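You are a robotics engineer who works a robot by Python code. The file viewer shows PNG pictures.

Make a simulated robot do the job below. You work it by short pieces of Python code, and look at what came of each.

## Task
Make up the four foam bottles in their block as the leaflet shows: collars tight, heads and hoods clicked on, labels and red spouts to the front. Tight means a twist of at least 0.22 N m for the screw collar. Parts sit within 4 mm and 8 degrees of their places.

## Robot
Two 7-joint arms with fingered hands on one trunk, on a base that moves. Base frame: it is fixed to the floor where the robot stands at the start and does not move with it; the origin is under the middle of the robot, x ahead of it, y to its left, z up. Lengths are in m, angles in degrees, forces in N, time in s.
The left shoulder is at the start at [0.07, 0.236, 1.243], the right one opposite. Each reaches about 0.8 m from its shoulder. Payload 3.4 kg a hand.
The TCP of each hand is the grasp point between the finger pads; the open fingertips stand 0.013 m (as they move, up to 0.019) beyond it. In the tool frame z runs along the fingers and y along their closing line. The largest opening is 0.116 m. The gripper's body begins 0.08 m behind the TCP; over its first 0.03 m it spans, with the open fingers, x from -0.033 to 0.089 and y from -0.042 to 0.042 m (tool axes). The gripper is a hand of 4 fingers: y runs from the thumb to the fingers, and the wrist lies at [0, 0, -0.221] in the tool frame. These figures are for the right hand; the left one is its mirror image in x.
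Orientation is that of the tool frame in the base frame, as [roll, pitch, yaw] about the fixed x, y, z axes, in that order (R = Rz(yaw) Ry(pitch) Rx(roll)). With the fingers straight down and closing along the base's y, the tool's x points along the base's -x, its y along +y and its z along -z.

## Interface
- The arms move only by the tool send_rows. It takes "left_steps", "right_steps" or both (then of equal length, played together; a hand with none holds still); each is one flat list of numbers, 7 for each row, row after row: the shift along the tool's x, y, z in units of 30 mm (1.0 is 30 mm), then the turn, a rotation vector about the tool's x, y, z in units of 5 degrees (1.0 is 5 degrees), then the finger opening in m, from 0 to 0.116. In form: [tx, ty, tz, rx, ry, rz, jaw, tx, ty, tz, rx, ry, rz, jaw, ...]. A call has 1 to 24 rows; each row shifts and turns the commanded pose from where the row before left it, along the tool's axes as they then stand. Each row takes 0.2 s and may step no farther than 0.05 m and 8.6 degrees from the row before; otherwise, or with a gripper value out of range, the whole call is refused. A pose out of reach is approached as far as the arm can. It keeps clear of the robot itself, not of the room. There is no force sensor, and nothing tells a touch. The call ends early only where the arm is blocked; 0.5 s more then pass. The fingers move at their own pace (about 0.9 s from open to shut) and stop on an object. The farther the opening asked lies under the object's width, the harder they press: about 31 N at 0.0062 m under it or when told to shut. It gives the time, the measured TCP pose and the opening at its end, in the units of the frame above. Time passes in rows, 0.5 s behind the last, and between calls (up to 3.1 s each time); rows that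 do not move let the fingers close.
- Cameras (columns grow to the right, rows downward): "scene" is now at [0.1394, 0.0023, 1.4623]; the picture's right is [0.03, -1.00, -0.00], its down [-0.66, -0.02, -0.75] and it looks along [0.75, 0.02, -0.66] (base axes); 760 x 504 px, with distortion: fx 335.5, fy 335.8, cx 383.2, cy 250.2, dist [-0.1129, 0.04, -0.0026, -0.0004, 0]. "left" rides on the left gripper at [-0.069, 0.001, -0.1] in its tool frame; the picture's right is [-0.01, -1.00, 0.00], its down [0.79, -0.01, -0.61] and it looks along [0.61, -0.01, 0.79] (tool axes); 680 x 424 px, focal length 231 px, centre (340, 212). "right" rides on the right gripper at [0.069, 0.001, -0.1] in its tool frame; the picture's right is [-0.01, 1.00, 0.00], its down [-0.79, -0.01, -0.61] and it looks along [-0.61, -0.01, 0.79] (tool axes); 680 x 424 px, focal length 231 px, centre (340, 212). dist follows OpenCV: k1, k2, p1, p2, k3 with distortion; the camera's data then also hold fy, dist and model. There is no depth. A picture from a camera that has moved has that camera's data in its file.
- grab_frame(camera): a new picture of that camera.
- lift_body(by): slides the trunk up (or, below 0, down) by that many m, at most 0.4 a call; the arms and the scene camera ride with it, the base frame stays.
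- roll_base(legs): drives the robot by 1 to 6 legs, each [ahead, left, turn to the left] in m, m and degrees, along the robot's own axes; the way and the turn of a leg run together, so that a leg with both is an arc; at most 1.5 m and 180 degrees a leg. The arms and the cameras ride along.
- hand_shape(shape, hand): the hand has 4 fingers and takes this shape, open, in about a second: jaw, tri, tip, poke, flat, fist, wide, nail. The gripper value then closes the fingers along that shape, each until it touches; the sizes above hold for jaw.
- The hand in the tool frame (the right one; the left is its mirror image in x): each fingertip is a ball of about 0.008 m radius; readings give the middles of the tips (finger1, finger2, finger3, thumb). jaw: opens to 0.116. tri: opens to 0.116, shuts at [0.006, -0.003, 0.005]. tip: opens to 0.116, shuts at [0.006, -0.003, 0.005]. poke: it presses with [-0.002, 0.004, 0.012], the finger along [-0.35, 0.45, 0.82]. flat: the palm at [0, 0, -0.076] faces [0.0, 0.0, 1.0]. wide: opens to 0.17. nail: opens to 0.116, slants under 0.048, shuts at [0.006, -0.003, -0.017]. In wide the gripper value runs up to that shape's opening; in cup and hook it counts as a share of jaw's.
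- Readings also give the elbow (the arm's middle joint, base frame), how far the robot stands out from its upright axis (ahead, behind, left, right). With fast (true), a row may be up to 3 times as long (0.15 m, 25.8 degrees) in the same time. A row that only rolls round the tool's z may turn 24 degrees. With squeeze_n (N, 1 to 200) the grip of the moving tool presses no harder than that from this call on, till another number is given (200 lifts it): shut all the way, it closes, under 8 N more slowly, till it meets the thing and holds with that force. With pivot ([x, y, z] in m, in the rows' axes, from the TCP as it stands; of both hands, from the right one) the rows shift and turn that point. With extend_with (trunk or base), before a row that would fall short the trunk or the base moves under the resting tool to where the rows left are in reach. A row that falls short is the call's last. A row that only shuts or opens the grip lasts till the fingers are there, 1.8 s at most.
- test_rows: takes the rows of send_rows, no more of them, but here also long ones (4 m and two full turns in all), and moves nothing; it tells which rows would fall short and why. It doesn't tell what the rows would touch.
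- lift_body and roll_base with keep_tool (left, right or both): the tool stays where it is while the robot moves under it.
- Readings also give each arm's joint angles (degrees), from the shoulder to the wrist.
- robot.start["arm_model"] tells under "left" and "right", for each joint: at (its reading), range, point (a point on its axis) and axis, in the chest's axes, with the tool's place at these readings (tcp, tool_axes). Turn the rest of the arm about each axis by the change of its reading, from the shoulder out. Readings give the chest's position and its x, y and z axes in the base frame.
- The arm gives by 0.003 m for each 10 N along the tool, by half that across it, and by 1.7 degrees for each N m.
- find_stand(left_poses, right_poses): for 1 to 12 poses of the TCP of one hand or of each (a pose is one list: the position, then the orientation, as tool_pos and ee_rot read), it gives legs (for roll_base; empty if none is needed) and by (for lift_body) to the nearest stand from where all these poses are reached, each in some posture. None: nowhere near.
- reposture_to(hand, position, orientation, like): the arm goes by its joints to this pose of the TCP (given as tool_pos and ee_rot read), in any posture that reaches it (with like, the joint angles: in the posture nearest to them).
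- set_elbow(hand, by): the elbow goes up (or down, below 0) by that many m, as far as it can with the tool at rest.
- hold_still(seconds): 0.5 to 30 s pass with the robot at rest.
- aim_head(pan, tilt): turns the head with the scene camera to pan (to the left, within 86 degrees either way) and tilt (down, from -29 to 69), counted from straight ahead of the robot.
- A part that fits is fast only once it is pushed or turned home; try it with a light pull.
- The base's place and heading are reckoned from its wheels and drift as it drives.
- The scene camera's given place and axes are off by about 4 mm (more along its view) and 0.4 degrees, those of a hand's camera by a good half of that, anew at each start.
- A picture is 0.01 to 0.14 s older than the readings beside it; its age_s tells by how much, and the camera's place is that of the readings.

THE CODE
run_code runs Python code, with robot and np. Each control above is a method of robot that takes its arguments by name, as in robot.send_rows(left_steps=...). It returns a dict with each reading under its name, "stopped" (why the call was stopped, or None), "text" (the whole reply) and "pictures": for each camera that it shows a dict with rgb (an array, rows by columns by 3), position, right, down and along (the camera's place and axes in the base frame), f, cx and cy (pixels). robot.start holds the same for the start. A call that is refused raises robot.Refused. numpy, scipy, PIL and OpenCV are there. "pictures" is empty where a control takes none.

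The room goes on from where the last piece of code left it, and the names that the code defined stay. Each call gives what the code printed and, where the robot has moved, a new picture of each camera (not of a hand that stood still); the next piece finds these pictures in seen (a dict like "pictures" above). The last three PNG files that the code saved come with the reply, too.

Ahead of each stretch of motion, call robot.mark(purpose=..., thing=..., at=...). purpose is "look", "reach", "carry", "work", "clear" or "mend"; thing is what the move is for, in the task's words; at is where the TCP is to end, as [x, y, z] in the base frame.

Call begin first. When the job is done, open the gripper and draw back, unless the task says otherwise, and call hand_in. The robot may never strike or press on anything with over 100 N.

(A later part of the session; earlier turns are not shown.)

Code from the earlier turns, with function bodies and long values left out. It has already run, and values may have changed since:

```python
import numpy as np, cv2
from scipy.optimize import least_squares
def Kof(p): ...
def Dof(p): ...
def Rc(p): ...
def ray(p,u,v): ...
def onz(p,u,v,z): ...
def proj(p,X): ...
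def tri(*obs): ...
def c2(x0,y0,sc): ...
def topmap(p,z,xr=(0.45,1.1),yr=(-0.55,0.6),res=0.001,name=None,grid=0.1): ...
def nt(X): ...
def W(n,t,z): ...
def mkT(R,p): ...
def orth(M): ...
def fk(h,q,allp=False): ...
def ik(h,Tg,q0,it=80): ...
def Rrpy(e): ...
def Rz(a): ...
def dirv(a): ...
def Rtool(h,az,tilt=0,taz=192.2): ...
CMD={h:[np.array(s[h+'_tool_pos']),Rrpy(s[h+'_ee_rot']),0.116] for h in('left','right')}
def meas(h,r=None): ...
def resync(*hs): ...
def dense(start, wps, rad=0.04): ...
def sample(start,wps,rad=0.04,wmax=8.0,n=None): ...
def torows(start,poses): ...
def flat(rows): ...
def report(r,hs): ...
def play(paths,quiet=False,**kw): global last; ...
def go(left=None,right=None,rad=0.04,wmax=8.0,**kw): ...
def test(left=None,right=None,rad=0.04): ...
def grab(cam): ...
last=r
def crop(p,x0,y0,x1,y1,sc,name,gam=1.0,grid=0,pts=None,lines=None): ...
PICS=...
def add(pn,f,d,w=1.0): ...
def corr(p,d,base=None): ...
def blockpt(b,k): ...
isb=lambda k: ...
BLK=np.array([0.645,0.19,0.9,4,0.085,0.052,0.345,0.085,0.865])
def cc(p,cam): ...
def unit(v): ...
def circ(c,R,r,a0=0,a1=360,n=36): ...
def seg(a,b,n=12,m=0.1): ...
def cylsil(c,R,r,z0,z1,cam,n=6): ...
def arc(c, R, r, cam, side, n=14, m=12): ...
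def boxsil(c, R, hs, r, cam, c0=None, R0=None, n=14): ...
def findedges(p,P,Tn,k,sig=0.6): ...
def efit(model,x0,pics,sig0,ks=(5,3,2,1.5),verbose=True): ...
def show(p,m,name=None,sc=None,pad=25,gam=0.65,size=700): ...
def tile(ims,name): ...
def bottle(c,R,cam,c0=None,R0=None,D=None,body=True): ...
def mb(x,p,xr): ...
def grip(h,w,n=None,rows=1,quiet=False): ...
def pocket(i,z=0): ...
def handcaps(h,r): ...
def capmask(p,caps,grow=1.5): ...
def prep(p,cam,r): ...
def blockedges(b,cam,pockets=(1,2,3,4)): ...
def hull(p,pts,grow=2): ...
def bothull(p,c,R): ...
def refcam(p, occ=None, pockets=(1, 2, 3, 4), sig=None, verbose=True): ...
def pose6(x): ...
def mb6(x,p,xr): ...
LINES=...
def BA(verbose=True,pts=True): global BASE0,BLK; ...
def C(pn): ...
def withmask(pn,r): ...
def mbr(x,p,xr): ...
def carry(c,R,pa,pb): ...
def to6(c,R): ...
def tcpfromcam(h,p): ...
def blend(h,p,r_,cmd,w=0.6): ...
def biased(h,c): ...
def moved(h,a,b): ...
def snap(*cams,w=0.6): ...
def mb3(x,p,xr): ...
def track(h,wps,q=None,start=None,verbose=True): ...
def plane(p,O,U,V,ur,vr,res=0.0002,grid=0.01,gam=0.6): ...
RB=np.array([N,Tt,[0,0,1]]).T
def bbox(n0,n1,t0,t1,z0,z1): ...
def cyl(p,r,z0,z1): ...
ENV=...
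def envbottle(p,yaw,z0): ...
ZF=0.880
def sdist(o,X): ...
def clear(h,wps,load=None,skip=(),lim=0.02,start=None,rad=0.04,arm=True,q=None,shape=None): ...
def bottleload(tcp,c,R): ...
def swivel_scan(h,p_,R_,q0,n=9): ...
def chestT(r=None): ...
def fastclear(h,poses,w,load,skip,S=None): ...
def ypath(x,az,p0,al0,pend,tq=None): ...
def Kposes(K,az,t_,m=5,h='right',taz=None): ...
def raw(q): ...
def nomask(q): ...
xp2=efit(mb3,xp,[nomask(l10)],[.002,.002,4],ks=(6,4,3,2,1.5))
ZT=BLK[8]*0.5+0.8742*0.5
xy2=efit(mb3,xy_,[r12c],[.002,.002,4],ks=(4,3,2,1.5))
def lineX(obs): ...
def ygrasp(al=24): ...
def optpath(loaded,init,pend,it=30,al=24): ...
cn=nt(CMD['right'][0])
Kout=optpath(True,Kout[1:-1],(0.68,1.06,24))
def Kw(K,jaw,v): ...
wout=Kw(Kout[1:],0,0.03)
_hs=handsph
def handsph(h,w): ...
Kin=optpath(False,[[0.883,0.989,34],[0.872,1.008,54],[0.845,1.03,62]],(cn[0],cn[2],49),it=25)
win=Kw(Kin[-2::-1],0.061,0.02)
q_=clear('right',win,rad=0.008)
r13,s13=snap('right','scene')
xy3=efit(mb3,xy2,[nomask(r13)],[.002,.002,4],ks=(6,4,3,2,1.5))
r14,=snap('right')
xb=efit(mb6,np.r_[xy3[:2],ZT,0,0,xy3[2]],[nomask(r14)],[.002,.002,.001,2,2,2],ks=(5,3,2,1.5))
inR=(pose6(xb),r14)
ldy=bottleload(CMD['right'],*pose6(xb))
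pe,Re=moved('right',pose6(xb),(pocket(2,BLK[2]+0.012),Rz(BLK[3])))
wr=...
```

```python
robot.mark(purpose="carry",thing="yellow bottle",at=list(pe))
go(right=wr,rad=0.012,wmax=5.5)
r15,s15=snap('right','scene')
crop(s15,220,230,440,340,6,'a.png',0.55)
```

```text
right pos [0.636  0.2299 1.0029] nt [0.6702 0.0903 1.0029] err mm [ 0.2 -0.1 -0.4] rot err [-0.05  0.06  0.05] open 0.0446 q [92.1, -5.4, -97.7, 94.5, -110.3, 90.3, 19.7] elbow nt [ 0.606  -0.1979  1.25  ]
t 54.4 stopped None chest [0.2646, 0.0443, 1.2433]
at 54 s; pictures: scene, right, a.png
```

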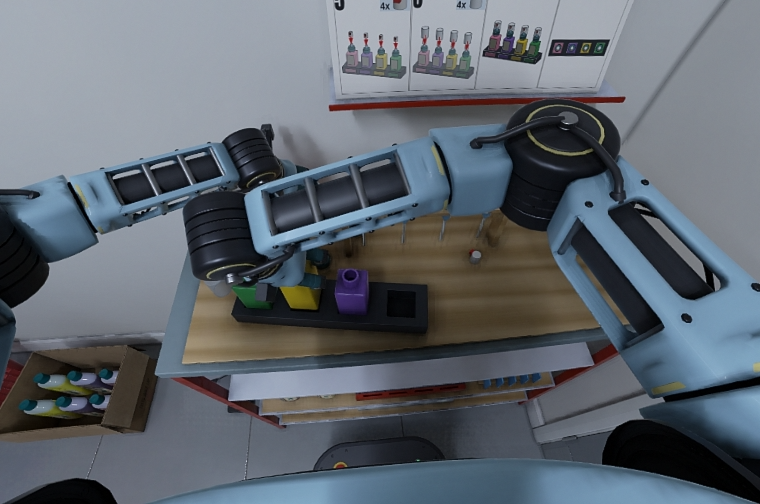

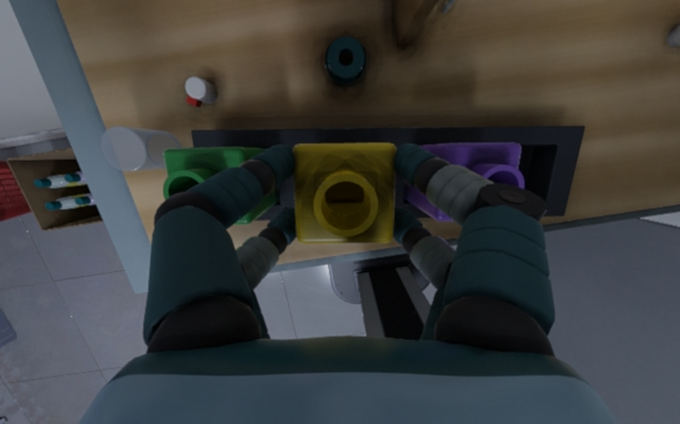

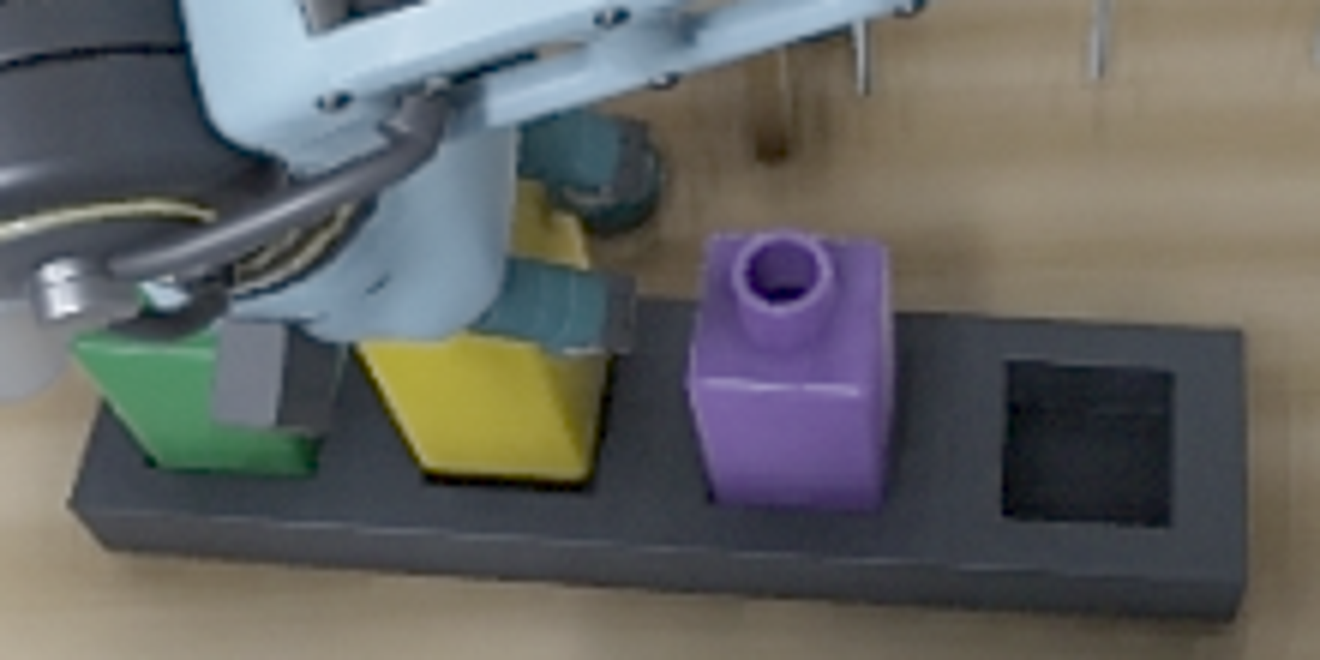

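```python
cb=carry(*inR[0],inR[1],r15)
def occb(p,extra=()):
    m=np.zeros(p['rgb'].shape[:2],bool)
    for c,R in [(pocket(i,ZF),Rz(BLK[3])) for i in PLACED]+list(extra): m|=bothull(p,c,R)
    return m
PLACED=[1,3]
r15c=refcam(r15,occb(r15,[cb]),(4,))
m=np.ones(s15['mask'].shape,bool);m[283:,:]=False;m[270:,345:]=False;s15['mask']=m
s15c=refcam(s15,occb(s15,[cb]),(2,4))
m=np.ones(s15['mask'].shape,bool);m[290:313,275:326]=False;s15d=dict(s15c,mask=m)
x0=to6(*carry(*inR[0],inR[1],r15c));print(x0)
for ps in([nomask(r15c)],[nomask(r15c),s15d]):
    xb=efit(mb6,x0,ps,[.002,.002,.002,1.5,1.5,1.5],ks=(3,2,1.5));print('offset mm',(xb[:3]-pocket(2,BLK[2]))*1000)
show(r15c,mb6(xb,r15c,xb)+blockedges(BLK,r15c['position'],(2,4)),'a.png',sc=3,gam=0.5)
crop(s15c,260,265,440,340,8,'b.png',0.5,pts=np.vstack([a for a,b in mb6(xb,s15c,xb)+blockedges(BLK,s15c['position'],(2,4))]))
```

```text
cam corr right [ 1.   0.5 -0.3] [ 0.04 -0.08 -0.15]
cam corr scene [ 0.3 -0.   2.5] [ 0.04 -0.04 -0.01]
[ 0.6378  0.2287  0.919   0.0443 -0.1705  3.8547]
fit [ 0.6386  0.2271  0.9188 -0.7623 -0.4226  3.5474] 
 sd [0.0003 0.0003 0.0002 0.1783 0.1863 0.2398] n 93 med res px 0.17
offset mm [ 1.1468 -2.3046 12.1056]
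fit [ 0.6382  0.2276  0.9191 -0.5139 -0.1634  3.651 ] 
 sd [0.0003 0.0002 0.0002 0.1129 0.1731 0.2349] n 107 med res px 0.17
offset mm [ 0.7094 -1.8075 12.3163]
at 54 s; pictures: a.png, b.png
```

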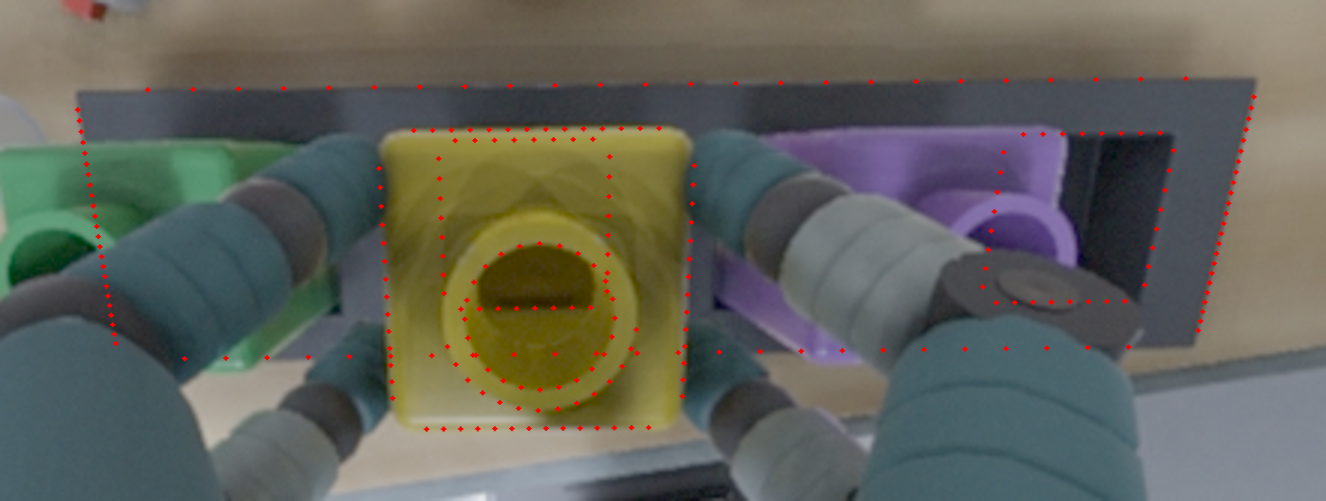

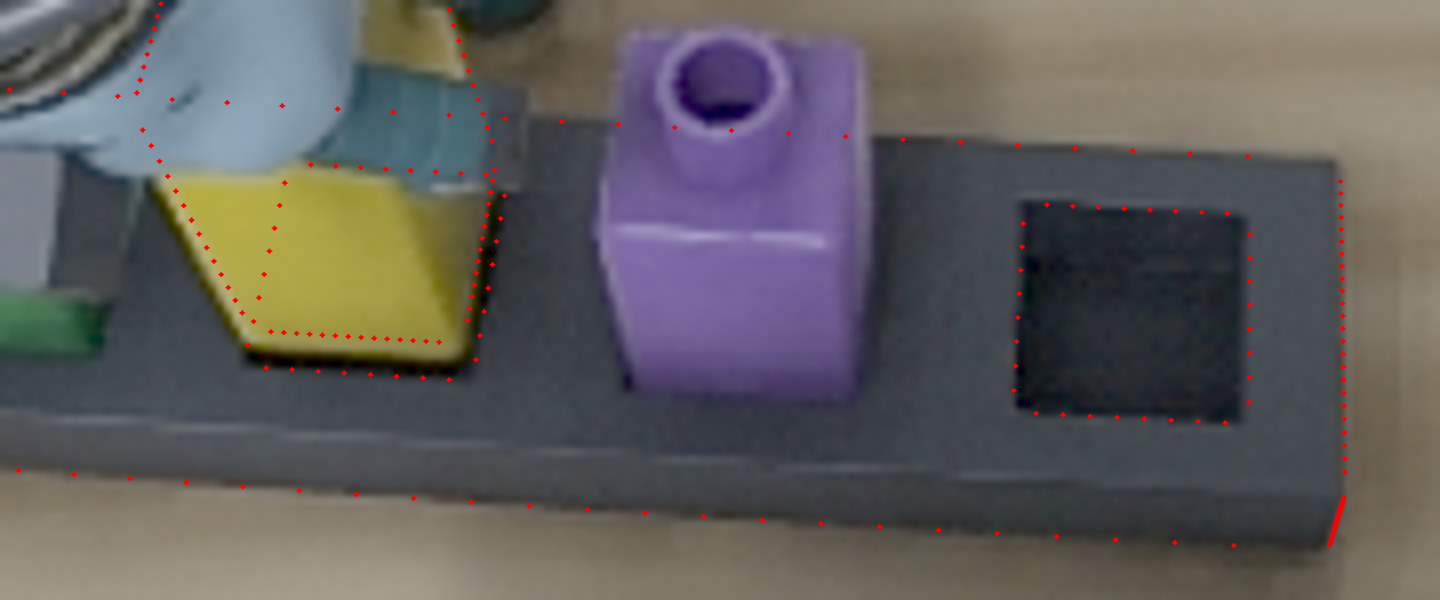

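```python
xb=np.r_[pocket(2,BLK[2])+[-0.0017,-0.0013,0.0118],-0.3,0.9,3.7]
inR=(pose6(xb),r15c)
tgt=(pocket(2,BLK[2]+0.003),Rz(BLK[3]));pa,Ra=moved('right',pose6(xb),tgt)
robot.mark(purpose="carry",thing="yellow bottle",at=list(pa))
go(right=[(pa,Ra,0,0.006)])
r16,s16=snap('right','scene')
cb=carry(*inR[0],inR[1],r16);r16c=refcam(r16,occb(r16,[cb]),(4,));cb=carry(*inR[0],inR[1],r16c);print((cb[0]-pocket(2,BLK[2]))*1000,to6(*cb))
m=np.ones(s15['mask'].shape,bool);m[287:,:]=False;m[274:,345:]=False;s16['mask']=m
s16c=refcam(s16,occb(s16,[cb]),(2,4));xb=to6(*cb)
tile([crop(s16c,270,275,335,325,11,None,0.5,pts=np.vstack([a for a,b in mb6(xb,s16c,xb)+blockedges(BLK,s16c['position'],(2,))])),crop(s16c,270,275,335,325,11,None,0.5)],'b.png')
```

```text
right pos [0.6364 0.2299 0.9944] nt [0.6706 0.0902 0.9944] err mm [ 0.2 -1.  -0.1] rot err [0.06 0.29 0.02] open 0.0446 q [91.5, -5.6, -98.9, 94.6, -111.8, 89.4, 20.7] elbow nt [ 0.604  -0.1979  1.2466]
t 55.3 stopped None chest [0.2646, 0.0443, 1.2433]
cam corr right [ 3.5  0.8 -1.5] [ 0.07 -0.64 -0.32]
[-0.2276 -0.4994  4.284 ] [0.6373 0.2289 0.911  0.6214 0.0627 3.7844]
cam corr scene [ 0.3 -0.   2.4] [ 0.04 -0.04 -0.01]
at 55 s; pictures: scene, right, b.png
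```

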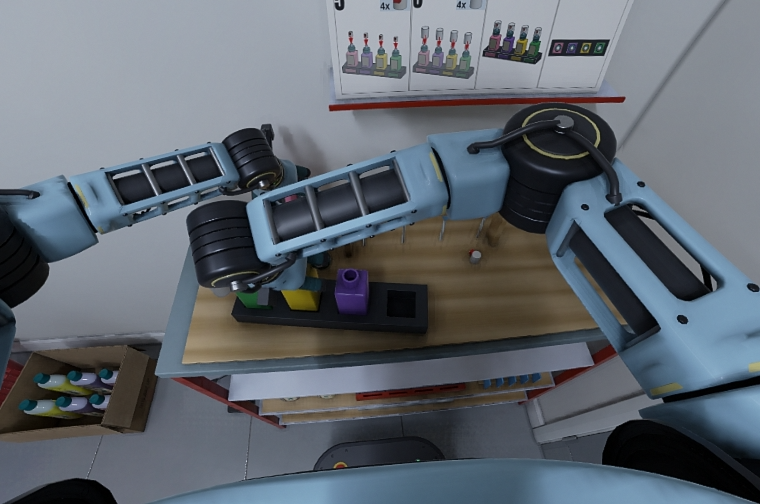

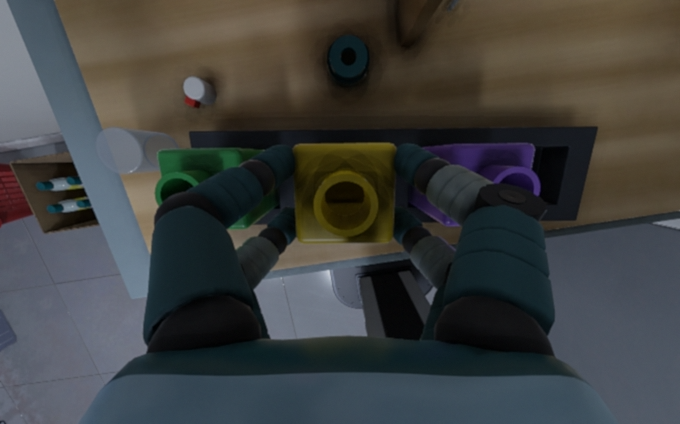

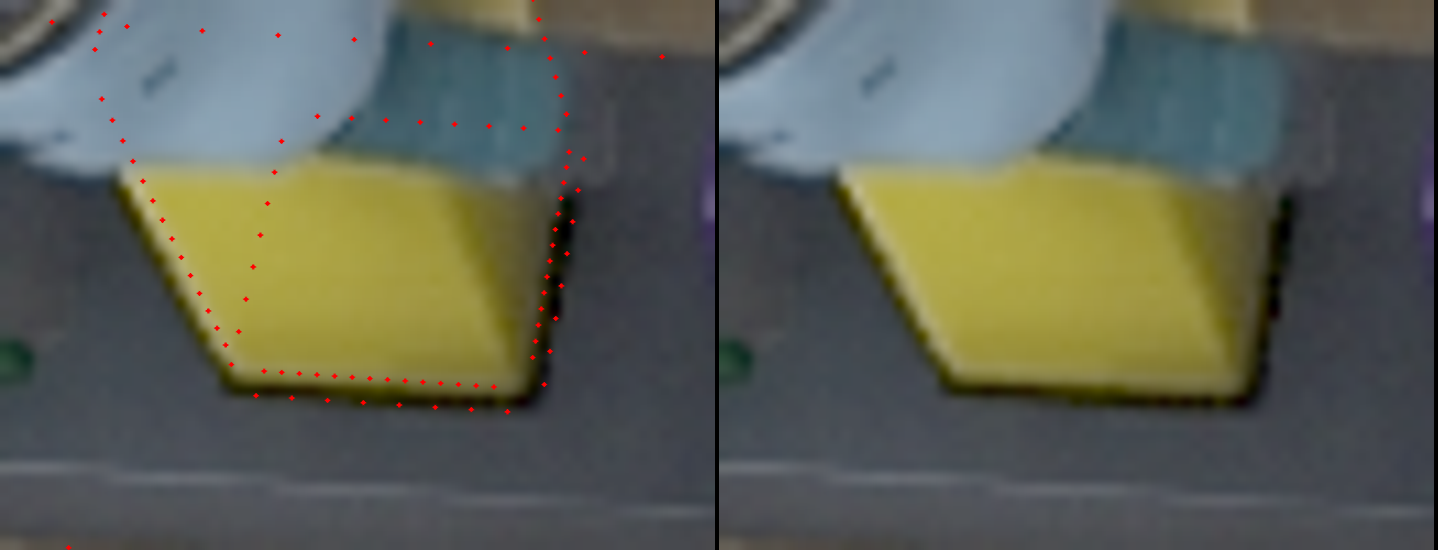

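```python
c1=CMD['right'];pa=c1[0]+[0.0008,0,-0.002];pb_=pa+[0,0,-0.0285]
robot.mark(purpose="carry",thing="yellow bottle",at=list(pb_))
go(right=[(pa,c1[1],0,0.005),(pb_,c1[1],0,0.009)],rad=0.001)
r17,s17=snap('right','scene')
xb=efit(mb6,to6(*carry(*inR[0],inR[1],r17)),[nomask(r17)],[.002,.002,.002,1.5,1.5,1.5],ks=(5,3,2,1.5));print('offset mm',(xb[:3]-pocket(2,BLK[2]))*1000)
```

```text
right pos [0.6368 0.2311 0.9673] nt [0.6713 0.0913 0.9673] err mm [-0.2  0.2  3.3] rot err [ 0.06  0.19 -0.08] open 0.0451 q [89.0, -6.3, -102.0, 93.3, -114.3, 86.9, 21.7] elbow nt [ 0.6002 -0.19    1.2345]
t 56.7 stopped None chest [0.2622, 0.0425, 1.2448]
fit [ 0.6402  0.2299  0.8812 -0.1274 -0.6362  3.7423] 
 sd [0.0003 0.0004 0.0002 0.2158 0.1849 0.2049] n 93 med res px 0.19
offset mm [  2.6723   0.481  -25.5162]
at 57 s; pictures: scene, right
```

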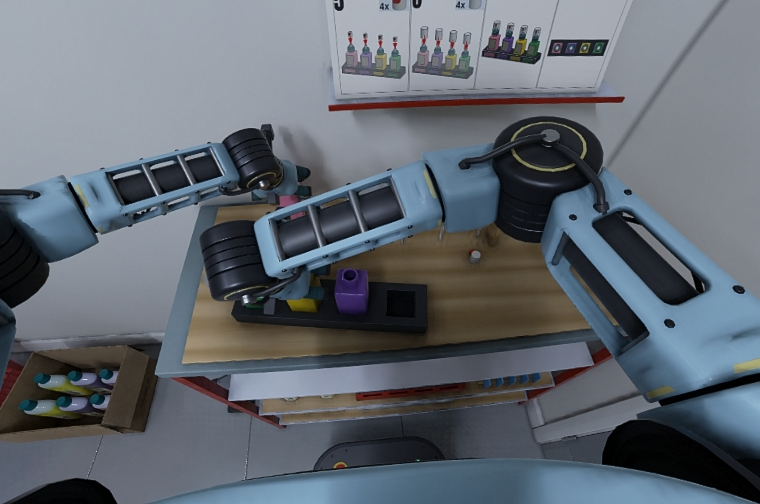

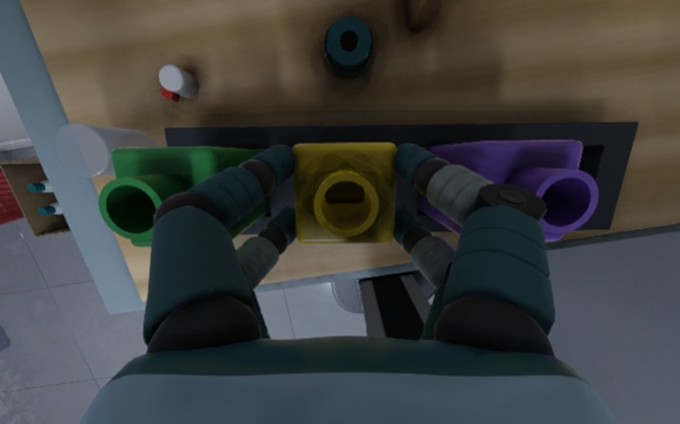

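```python
ZF=0.881;PLACED=[1,2,3]
ENV['yellow']=envbottle(pocket(2),BLK[3],ZF)
c1=CMD['right']
wr=[(c1[0]+W(-0.01,0,0.075),Rtool('right',0,22,184),0.062,0.035),(W(0.69,-0.08,1.075),Rtool('right',-35,15,190),0.08),(W(0.725,-0.26,1.075),Rtool('right',-78,8,192),0.10)]
clear('right',wr,start=[c1[0],c1[1],0.06],rad=0.025);test(right=wr,rad=0.025)
robot.mark(purpose="clear",thing="yellow bottle",at=list(c1[0]))
play({'right':[[c1[0]+[0,0,0.002],c1[1],0.06]]*3},quiet=True)
print(last['right_opening'])
robot.mark(purpose="reach",thing="pump",at=list(wr[-1][0]))
go(right=wr,rad=0.025)
last=robot.hand_shape(shape='tri',hand='right');CMD['right'][2]=last['right_opening']
print(last['text'])
l18,r18,s18=snap('left','right','scene')
```

```text
right clear: yellow/tip 5@0, green/finger 5@0, yellow/finger 7@0, purple/finger 8@0, green/tip 14@1, purple/tip 16@0
   ik err 0.0002 q end [ 90.  62. -81. 113. -93.  93.  51.] q4 min 93 q6 max 94 |q7| max 51
right every row is in reach
right fingertips at the last pose, as now bent (base frame): [[0.738, -0.125, 1.067], [0.73, -0.088, 1.066], [0.788, -0.076, 1.075], [0.796, -0.113, 1.075]]
0.0599
right pos [ 0.7626 -0.0998  1.0763] nt [ 0.7243 -0.2587  1.0763] err mm [-1.   1.1  1.3] rot err [-0.04  0.2  -0.1 ] open 0.0994 q [88.7, 62.2, -78.9, 114.5, -92.8, 94.5, 52.1] elbow nt [ 0.4858 -0.4803  1.2443]
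t 61.5 stopped None chest [0.2641, 0.0418, 1.2421]
t: 62.4
left_tool_pos: [0.855, 0.3202, 0.9561]
left_ee_rot: [179.9, 34.7, -166.7]
left_opening: 0.0448
left_shape: jaw
left_fingertips: [[-0.0194, 0.0293, 0.0038], [0.019, 0.0298, 0.0043], [0.0199, -0.0302, 0.006], [-0.0188, -0.0299, 0.0038]]
left_joint angles: [83.9, 33.4, -100.0, 85.6, -127.0, 58.7, -22.7]
left_elbow: [0.4886, 0.4637, 1.2132]
right_tool_pos: [0.7641, -0.0999, 1.075]
right_ee_rot: [-172.2, 0.0, -78.1]
right_opening: 0.1143
right_shape: tri
right_fingertips: [[0.019, 0.0661, 0.0054], [-0.0187, 0.0652, 0.0046], [-0.019, -0.0663, 0.0039], [0.0182, -0.0661, 0.0044]]
right_joint angles: [88.7, 62.1, -78.9, 114.4, -92.9, 94.4, 52.2]
right_elbow: [0.5763, -0.3668, 1.2443]
trunk travel left (down, up): [-0.75, 0.19]
robot x, y, heading: [0.2634, 0.0409, 12.3]
stands out: [0.672, 0.263, 0.433, 0.533]
chest position: [0.2642, 0.0417, 1.2421]
chest axes: [[0.9771, 0.2128, -0.0031], [-0.2128, 0.9771, 0.0005], [0.0032, 0.0002, 1.0]]
head pan, tilt: [-5.0, 55.0]
at 62 s; pictures: scene, right
```

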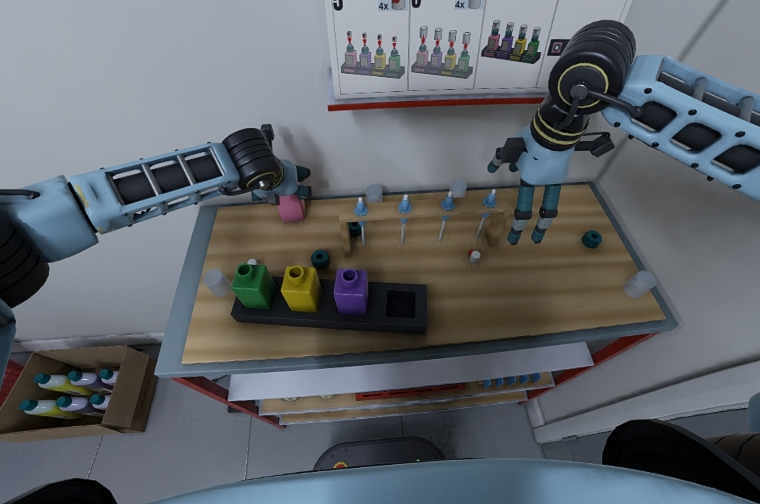

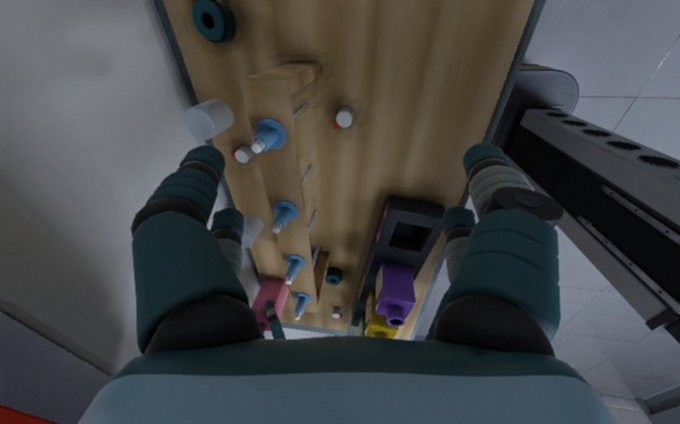

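```python
xb=efit(mb6,np.r_[xp2[:2],ZT,0,0,xp2[2]],[nomask(l18)],[.002,.002,.001,1,1,2],ks=(5,3,2,1.5))
xu=efit(mb3,xp2,[nomask(l18)],[.002,.002,2],ks=(5,3,2,1.5))
xb=np.r_[xu[:2],ZT,0,0,xu[2]]
inL=(pose6(xb),l18);ldp=bottleload(CMD['left'],*pose6(xb));ENV.pop('pink',None)
pe,Re=moved('left',pose6(xb),(pocket(4,BLK[2]+0.008),Rz(BLK[3])))
c0=CMD['left']
wl=[(c0[0]+W(-0.02,0,0.06),c0[1],0,0.035),(W(0.75,0.075,1.10),Rtool('left',9,35,189),0),(pe+[0.005,0.005,0.09],Re,0),(pe,Re,0,0.028)]
clear('left',wl,ldp,rad=0.03);test(left=wl,rad=0.03)
robot.mark(purpose="carry",thing="pink bottle",at=list(pe))
go(left=wl,rad=0.03)
l19,r19,s19=snap('left','right','scene')
```

```text
fit [ 0.8584  0.3217  0.8757  0.5316 -0.5322 13.5515] 
 sd [0.0002 0.0003 0.0001 0.1475 0.1097 0.164 ] n 96 med res px 0.09
fit [ 0.8576  0.3206 14.8187] 
 sd [0.     0.0001 0.2294] n 89 med res px 0.46
left clear: table/load 6@0, block/load 7@39, purple/load 13@26, purple/finger 20@39
   ik err 0.0002 q end [  91.    7. -103.  120. -129.   87.   17.] q4 min 86 q6 max 92 |q7| max 23
left every row is in reach
left fingertips at the last pose, as now bent (base frame): [[0.665, 0.092, 1.003], [0.633, 0.09, 0.982], [0.637, 0.03, 0.981], [0.667, 0.032, 1.003]]
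left pos [0.6483 0.0615 0.996 ] nt [ 0.6467 -0.0769  0.996 ] err mm [ 1.1  1.1 -0.1] rot err [-0.   -0.    0.33] open 0.0448 q [90.5, 7.3, -103.3, 119.8, -130.4, 88.0, 17.7] elbow nt [0.6067 0.228  1.2422]
t 66.6 stopped None chest [0.2634, 0.0403, 1.2474]
at 67 s; pictures: scene, left
```

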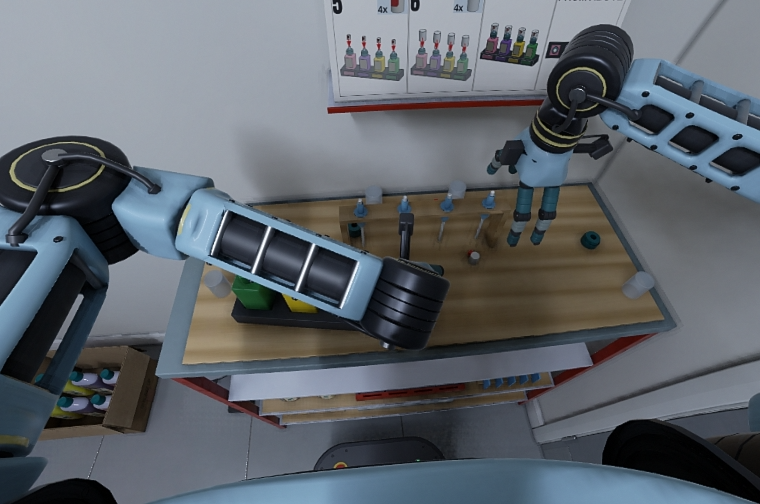

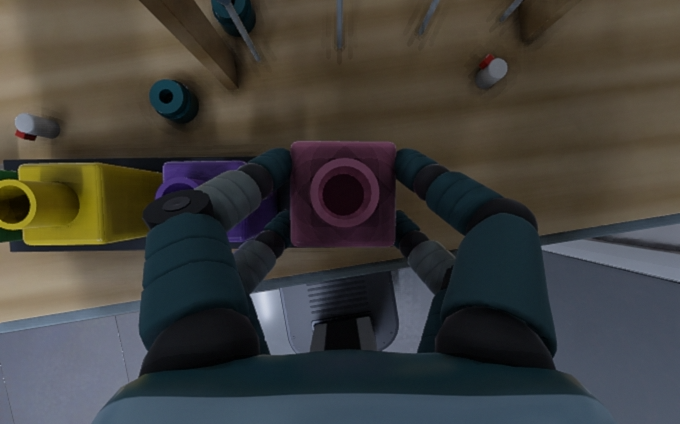

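```python
cb=carry(*inL[0],inL[1],l19)
r18c=refcam(r18,occb(r18),(4,))
r19c=dict(r18c,rgb=r19['rgb']);m=np.zeros(r19['mask'].shape,bool);m[capmask(r19c,handcaps('left',last),0)]=True;m[:, 436:]=True;r19c['mask']=m
l19c=refcam(l19,occb(l19,[cb]),(2,),sig=[0.0007]*3+[0.002]*3)
x0=to6(*carry(*inL[0],inL[1],l19c));print(x0)
for ps in([nomask(l19c)],[nomask(l19c),r19c]):
    xb=efit(mb6,x0,ps,[.002,.002,.002,1.5,1.5,1.5],ks=(5,3,2,1.5));print('offset mm',(xb[:3]-pocket(4,BLK[2]))*1000)
pts=np.vstack([a for a,b in mb6(xb,r19c,xb)+blockedges(BLK,r19c['position'],(4,))])
tile([crop(r19c,365,190,455,310,8,None,0.5,pts=pts),crop(r19c,365,190,455,310,8,None,0.5)],'a.png')
show(l19c,mb6(xb,l19c,xb)+blockedges(BLK,l19c['position'],(4,)),'b.png',sc=3,gam=0.5)
```

```text
cam corr right [ 0.1 -3.6 11.2] [-0.78  0.43  0.93]
cam corr left [-3.4 -1.3  1.9] [ 0.03 -0.01  0.04]
[ 0.6509  0.0639  0.9127  0.0049 -0.1883  3.9314]
fit [ 0.6513  0.0652  0.9149  0.6519 -0.4094  2.7738] 
 sd [0.0002 0.0003 0.0002 0.139  0.1032 0.2286] n 95 med res px 0.15
offset mm [2.5907 5.1733 8.1622]
fit [ 0.6532  0.0632  0.9119 -0.2607 -1.0918  2.2261] 
 sd [0.0002 0.0003 0.0002 0.1612 0.1002 0.2255] n 127 med res px 0.27
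offset mm [4.471  3.1873 5.1358]
at 67 s; pictures: a.png, b.png
```

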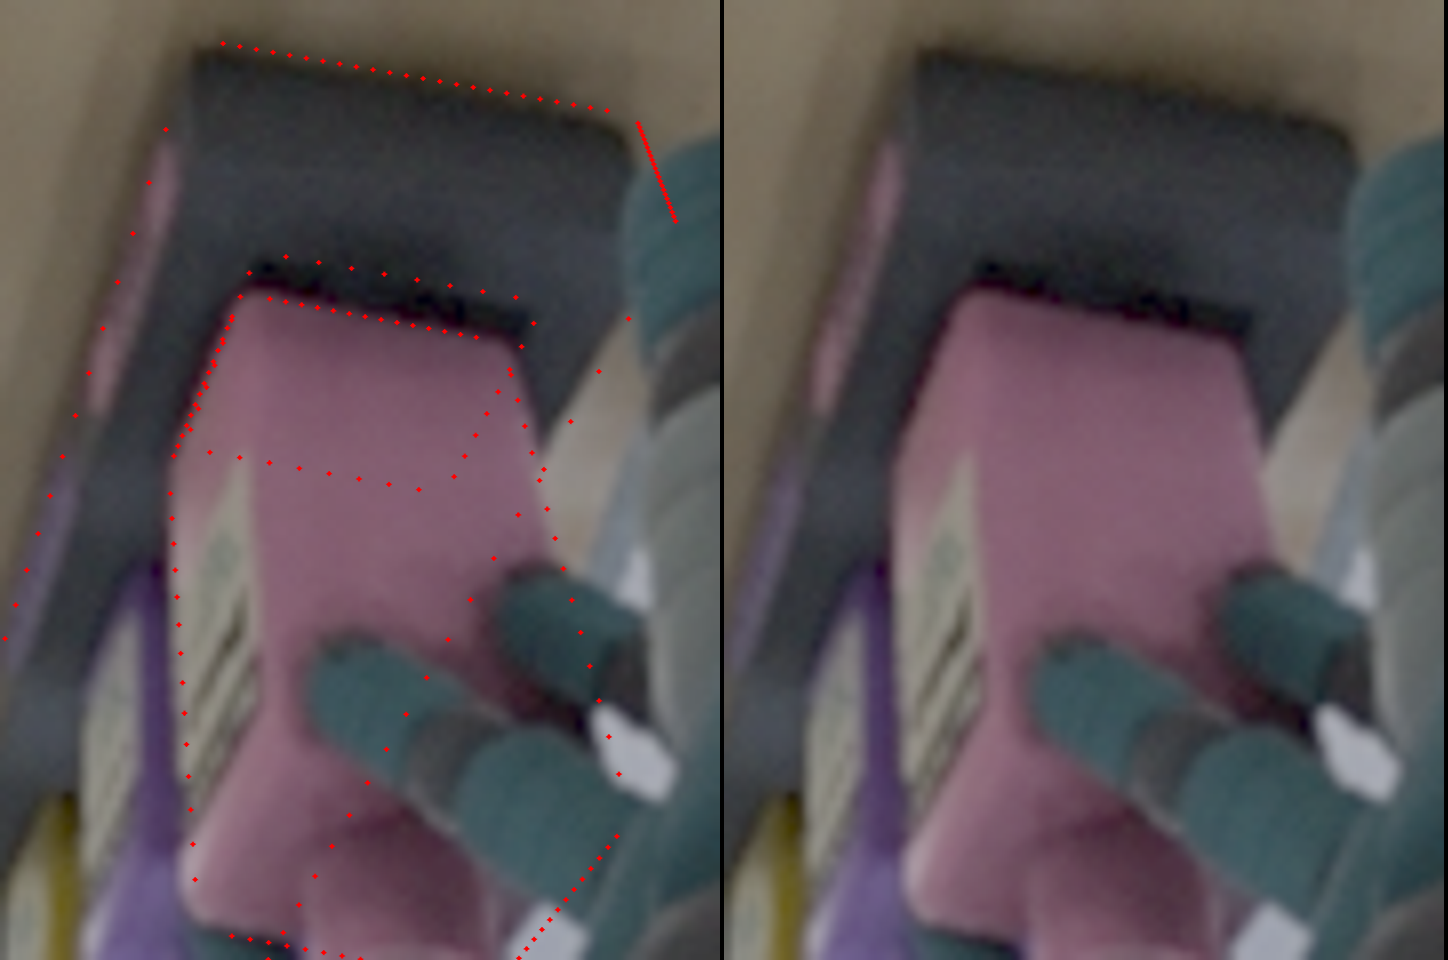

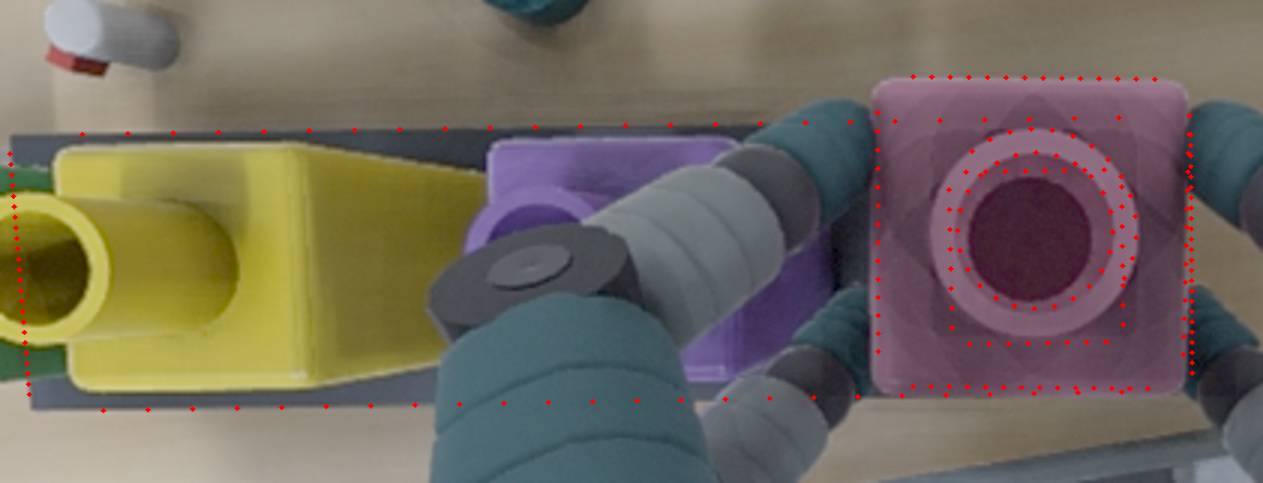

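```python
def efit(model,x0,pics,sig0,ks=(5,3,2,1.5),verbose=True,es=0.5,xinit=None):
    x0=np.array(x0,float);x=x0.copy() if xinit is None else np.array(xinit,float);sig0=np.array(sig0,float)
    for k in ks:
        xr=x.copy();E=[];c=max(0.6,k/2.5)
        for p in pics:
            m=model(x,p,xr);P=np.vstack([a for a,b in m]);Tn=np.vstack([b for a,b in m]);E.append(findedges(p,P,Tn,k))
        def rawres(z):
            y=x0+z*sig0
            return np.concatenate([(((proj(p,np.vstack([a for a,b in model(y,p,xr)]))-e)*nn).sum(1))[ok] for p,(e,nn,ok) in zip(pics,E)])
        def res(z):
            r_=rawres(z);return np.r_[np.sign(r_)*c*np.sqrt(np.log1p((r_/c)**2))/es,z]
        o=least_squares(res,(x-x0)/sig0);x=x0+o.x*sig0
    sd=np.sqrt(np.diag(np.linalg.pinv(o.jac.T@o.jac)))*sig0
    if verbose: print('fit',x,'\n sd',sd,'n',len(o.fun),'med res px',np.round(np.median(np.abs(rawres(o.x))),2))
    return x
crop(r18,230,90,460,340,5,'a.png',0.55)
tile([crop(l19,0,60,220,250,5,None,0.55),crop(l19,460,40,530,100,6,None,0.55)],'b.png')
```

```text
at 67 s; pictures: a.png, b.png
```

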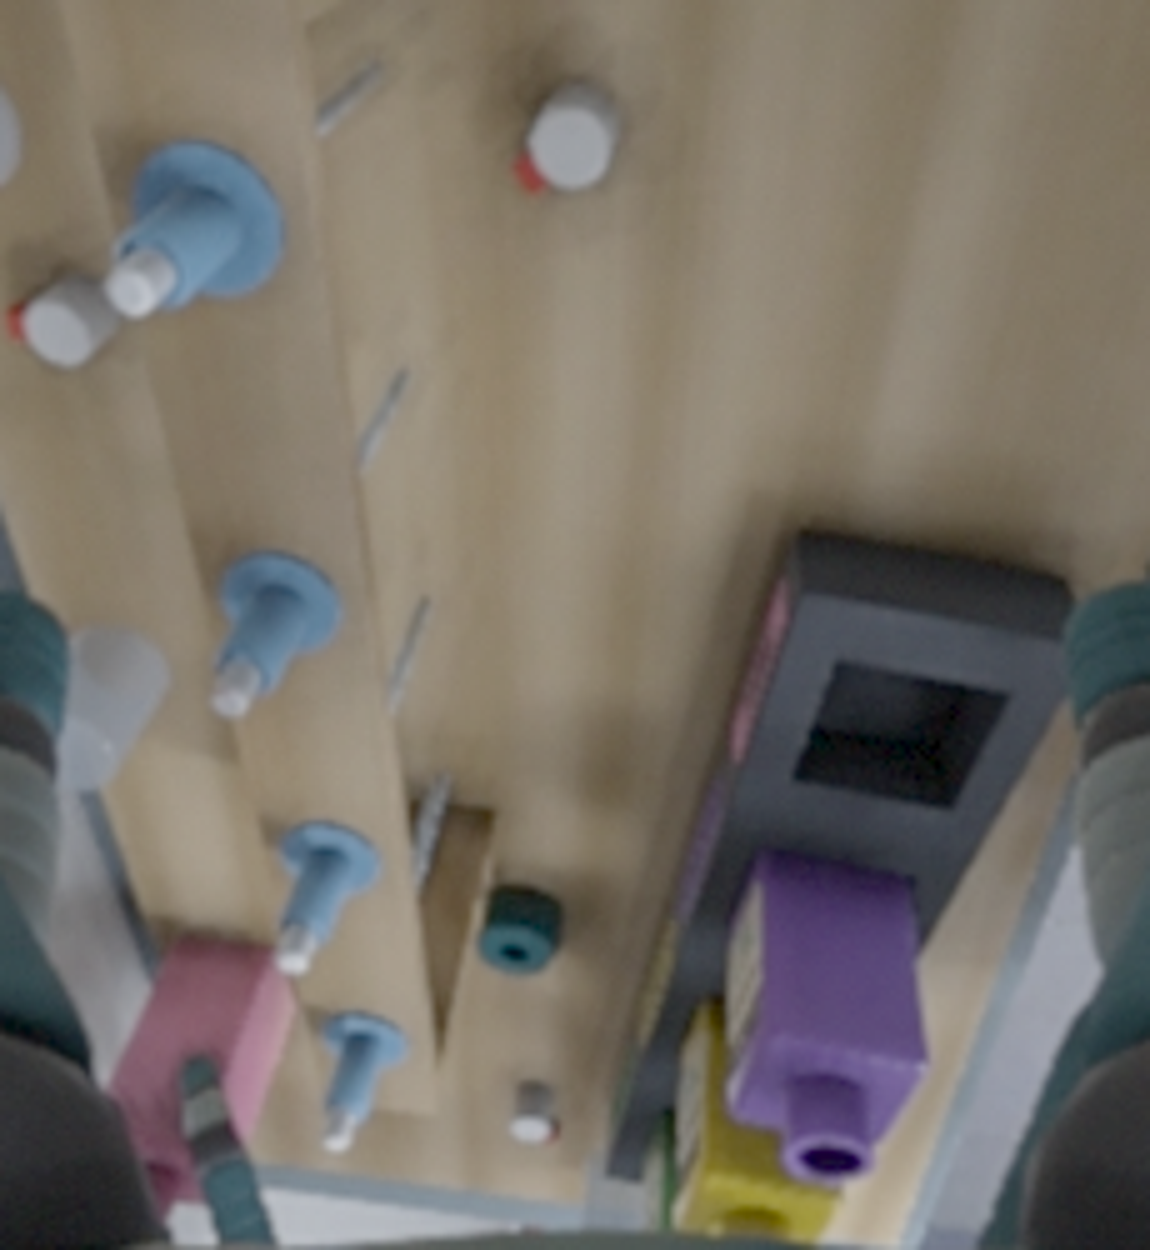

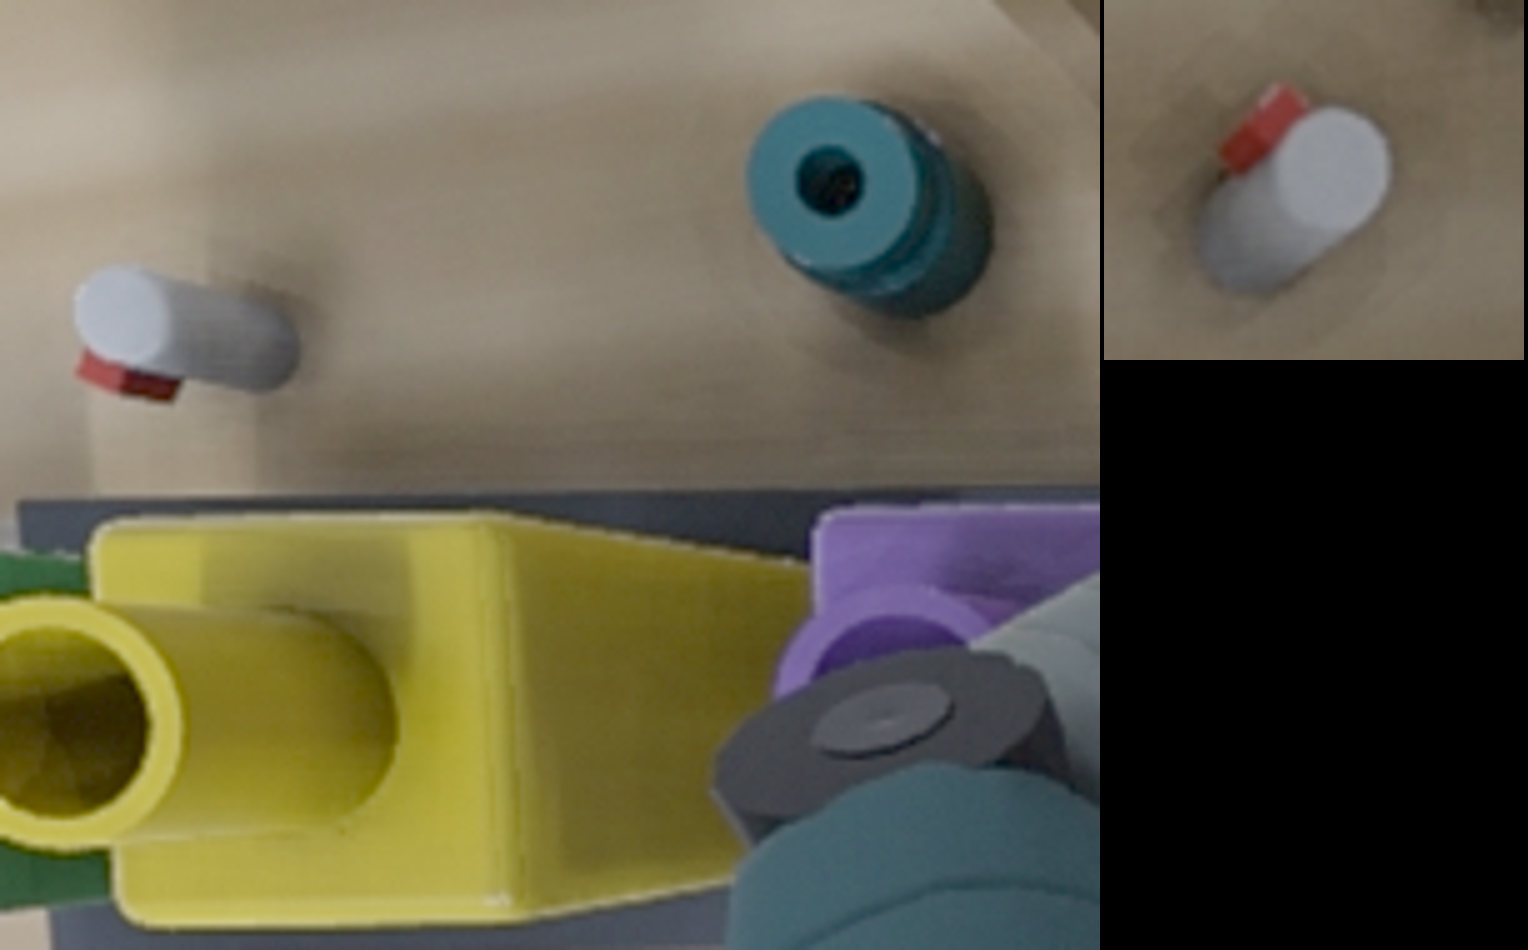

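```python
for nm,q in(('R18',r18),('L19',l19)): PICS[nm]=(raw(q),q['cam'],0)
add('R18',c2(230,90,5),{'pump4':(129,294),'pump3':(229,702),'pump2':(293,962),'pump1':(338,1138),'headB':(570,148),'headC':(58,331),'colA':(514,951),'headA':(530,1127),'purpleP':(829,1159),'4br':(836,658),'4fr':(1010,692),'4fl':(952,808),'4bl':(793,780),'Bbr':(802,588)})
add('L19',c2(0,60,5),{'headA':(122,316),'colA':(830,181),'Bbl':(19,502)})
add('L19',c2(460,40,6),{'headB':(1334-1104,170)})
LINES+=[('L19',c2(0,60,5)(1050,487),'Bbl','Bbr'),('L19',(280,251),'Bfl','Bfr')][:1]
BA()
r18c=C('R18');r19c=dict(r18c,rgb=r19['rgb'],mask=r19c['mask']);l19c=nomask(C('L19'))
x0=to6(*carry(*inL[0],inL[1],l19c));print(x0)
for ps in([l19c],[l19c,r19c]):
    xb=efit(mb6,x0,ps,[.002,.002,.002,1,1,1.5],ks=(5,3,2,1.5));print('offset mm',(xb[:3]-pocket(4,BLK[2]))*1000)
pts=np.vstack([a for a,b in mb6(xb,r19c,xb)+blockedges(BLK,r19c['position'],(4,))])
crop(r19c,365,190,455,310,8,'a.png',0.5,pts=pts)
```

```text
scene [ 3.  -0.9 -6.7] [0.1  0.17 0.13] sd [1.3 1.3 1.1] [0.12 0.11 0.09]
left [-1.2 -0.3  2.3] [-0.12  0.11  0.05] sd [0.6 0.8 0.9] [0.09 0.09 0.09]
right [-1.5  1.7  2.2] [-0.26 -0.02 -0.03] sd [0.5 0.7 0.9] [0.09 0.07 0.08]
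base [-0.004  -0.0002  0.0012] block [0.6404 0.187  0.9057 3.8092 0.085  0.0513 0.3479 0.0821 0.8728] sd [0.0004 0.0004 0.001  0.0769 0.0001 0.0001 0.0006 0.0003 0.0013]
rms 0.31539062230065296 [('P1', 'hoodD', array([0.08, 1.31])), ('R2', '3bl', array([-0.98,  0.23])), ('R2', '2bl', array([-0.99,  0.22])), ('R2', 'Bfr0', array([ 0.35, -1.04])), ('L3', 'Bfr', array([-0.94,  0.1 ])), ('L4', '3fl', array([0.91, 0.02])), ('R18', 'Bbr', array([0.17, 0.95]))]
S0 [-0.   0.  -0.1] [-0.02 -0.    0.02]
P1 [-0. -0. -0.] [-0.04 -0.    0.02]
R0 [-0.   0.2 -0.1] [-0.08  0.02  0.  ]
S2 [ 0.  0. -0.] [0.01 0.   0.03]
R2 [ 0.5 -0.3 -0.1] [ 0.12 -0.04  0.03]
L2 [-0.1  0.2 -0.3] [ 0.02 -0.06  0.25]
L3 [ 0.4  0.1 -1.4] [-0.06  0.09  0.01]
R3 [ 0.  -0.2  0.2] [ 0.03  0.01 -0.12]
L4 [-0.1  0.7  0.6] [ 0.01  0.03 -0.02]
R4 [-0.5 -0.1  0. ] [ 0.01 -0.02  0.  ]
L6 [ 0.2 -0.9  0.9] [0.02 0.   0.04]
L9 [-0.   0.3  0. ] [-0.12  0.03 -0.1 ]
R9 [-0.1  0.5 -0.7] [-0.06  0.03 -0.05]
S9 [ 0.1  0.1 -0.1] [ 0.03 -0.   -0.04]
R12 [-0.1 -0.1  0.5] [-0.    0.01  0.04]
S12 [ 0.  -0.1  0.2] [ 0.02  0.03 -0.02]
R10 [-0. -0. -0.] [ 0.  0. -0.]
R18 [0.  0.2 0.2] [-0.05 -0.02  0.05]
L19 [-0.5 -0.9  0. ] [ 0.06 -0.05 -0.04]
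colA [0.7397 0.2317 0.891 ] [0.772  0.0702 0.891 ]
colB [0.8302 0.1755 0.8909] [ 0.8486 -0.0039  0.8909]
colC [ 0.9387 -0.1434  0.8904] [ 0.8872 -0.3385  0.8904]
colD [ 0.861  -0.3447  0.8937] [ 0.7687 -0.5189  0.8937]
green [0.7671 0.4135 0.9884] [0.8371 0.2421 0.9884]
greenP [0.6324 0.315  0.9953] [0.6847 0.1743 0.9953]
headA [0.7077 0.3649 0.8906] [0.7688 0.2071 0.8906]
headB [ 0.7829 -0.0818  0.8901] [ 0.748  -0.2455  0.8901]
headC [0.9142 0.0017 0.8897] [ 0.8939 -0.1915  0.8897]
headD [ 0.9805 -0.2635  0.891 ] [ 0.9026 -0.4648  0.891 ]
hoodA [0.6519 0.4151 0.9147] [0.7249 0.268  0.9147]
hoodB [0.9093 0.144  0.9163] [ 0.9192 -0.0514  0.9163]
hoodC [ 0.9485 -0.0432  0.9163] [ 0.918  -0.2426  0.9163]
hoodD [ 0.7454 -0.4085  0.9177] [ 0.6422 -0.5568  0.9177]
pink [0.8597 0.3225 0.988 ] [0.9085 0.1336 0.988 ]
pump1 [0.7827 0.1476 1.0216] [ 0.7962 -0.0211  1.0216]
pump2 [0.7997 0.0698 1.0221] [ 0.7963 -0.1008  1.0221]
pump3 [ 0.8164 -0.0082  1.0219] [ 0.7962 -0.1806  1.0219]
pump4 [ 0.8329 -0.0865  1.0224] [ 0.7958 -0.2605  1.0224]
purple [ 0.9126 -0.2568  0.9879] [ 0.8377 -0.4438  0.9879]
purpleH [ 0.7309 -0.1653  1.0673] [ 0.6795 -0.316   1.0673]
purpleP [0.6442 0.1439 0.9962] [0.6601 0.0045 0.9962]
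rackbr [ 0.8577 -0.1227  0.9909] [ 0.8124 -0.3012  0.9909]
rackfr [ 0.8248 -0.1281  0.9889] [ 0.7791 -0.2995  0.9889]
yellow [0.8755 0.0696 0.9905] [ 0.8704 -0.117   0.9905]
[ 0.6516  0.0614  0.9141  0.0332 -0.233   4.0269]
fit [ 0.652   0.0629  0.9163  0.7653 -0.4624  3.085 ] 
 sd [0.0002 0.0003 0.0002 0.1482 0.1078 0.2185] n 96 med res px 0.15
offset mm [ 3.1696  3.1564 10.583 ]
fit [ 0.6544  0.0596  0.9144 -0.8201 -1.6062  2.0909] 
 sd [0.0002 0.0003 0.0002 0.1334 0.1061 0.2304] n 145 med res px 0.36
offset mm [ 5.5701 -0.1695  8.7297]
at 67 s; pictures: a.png
```

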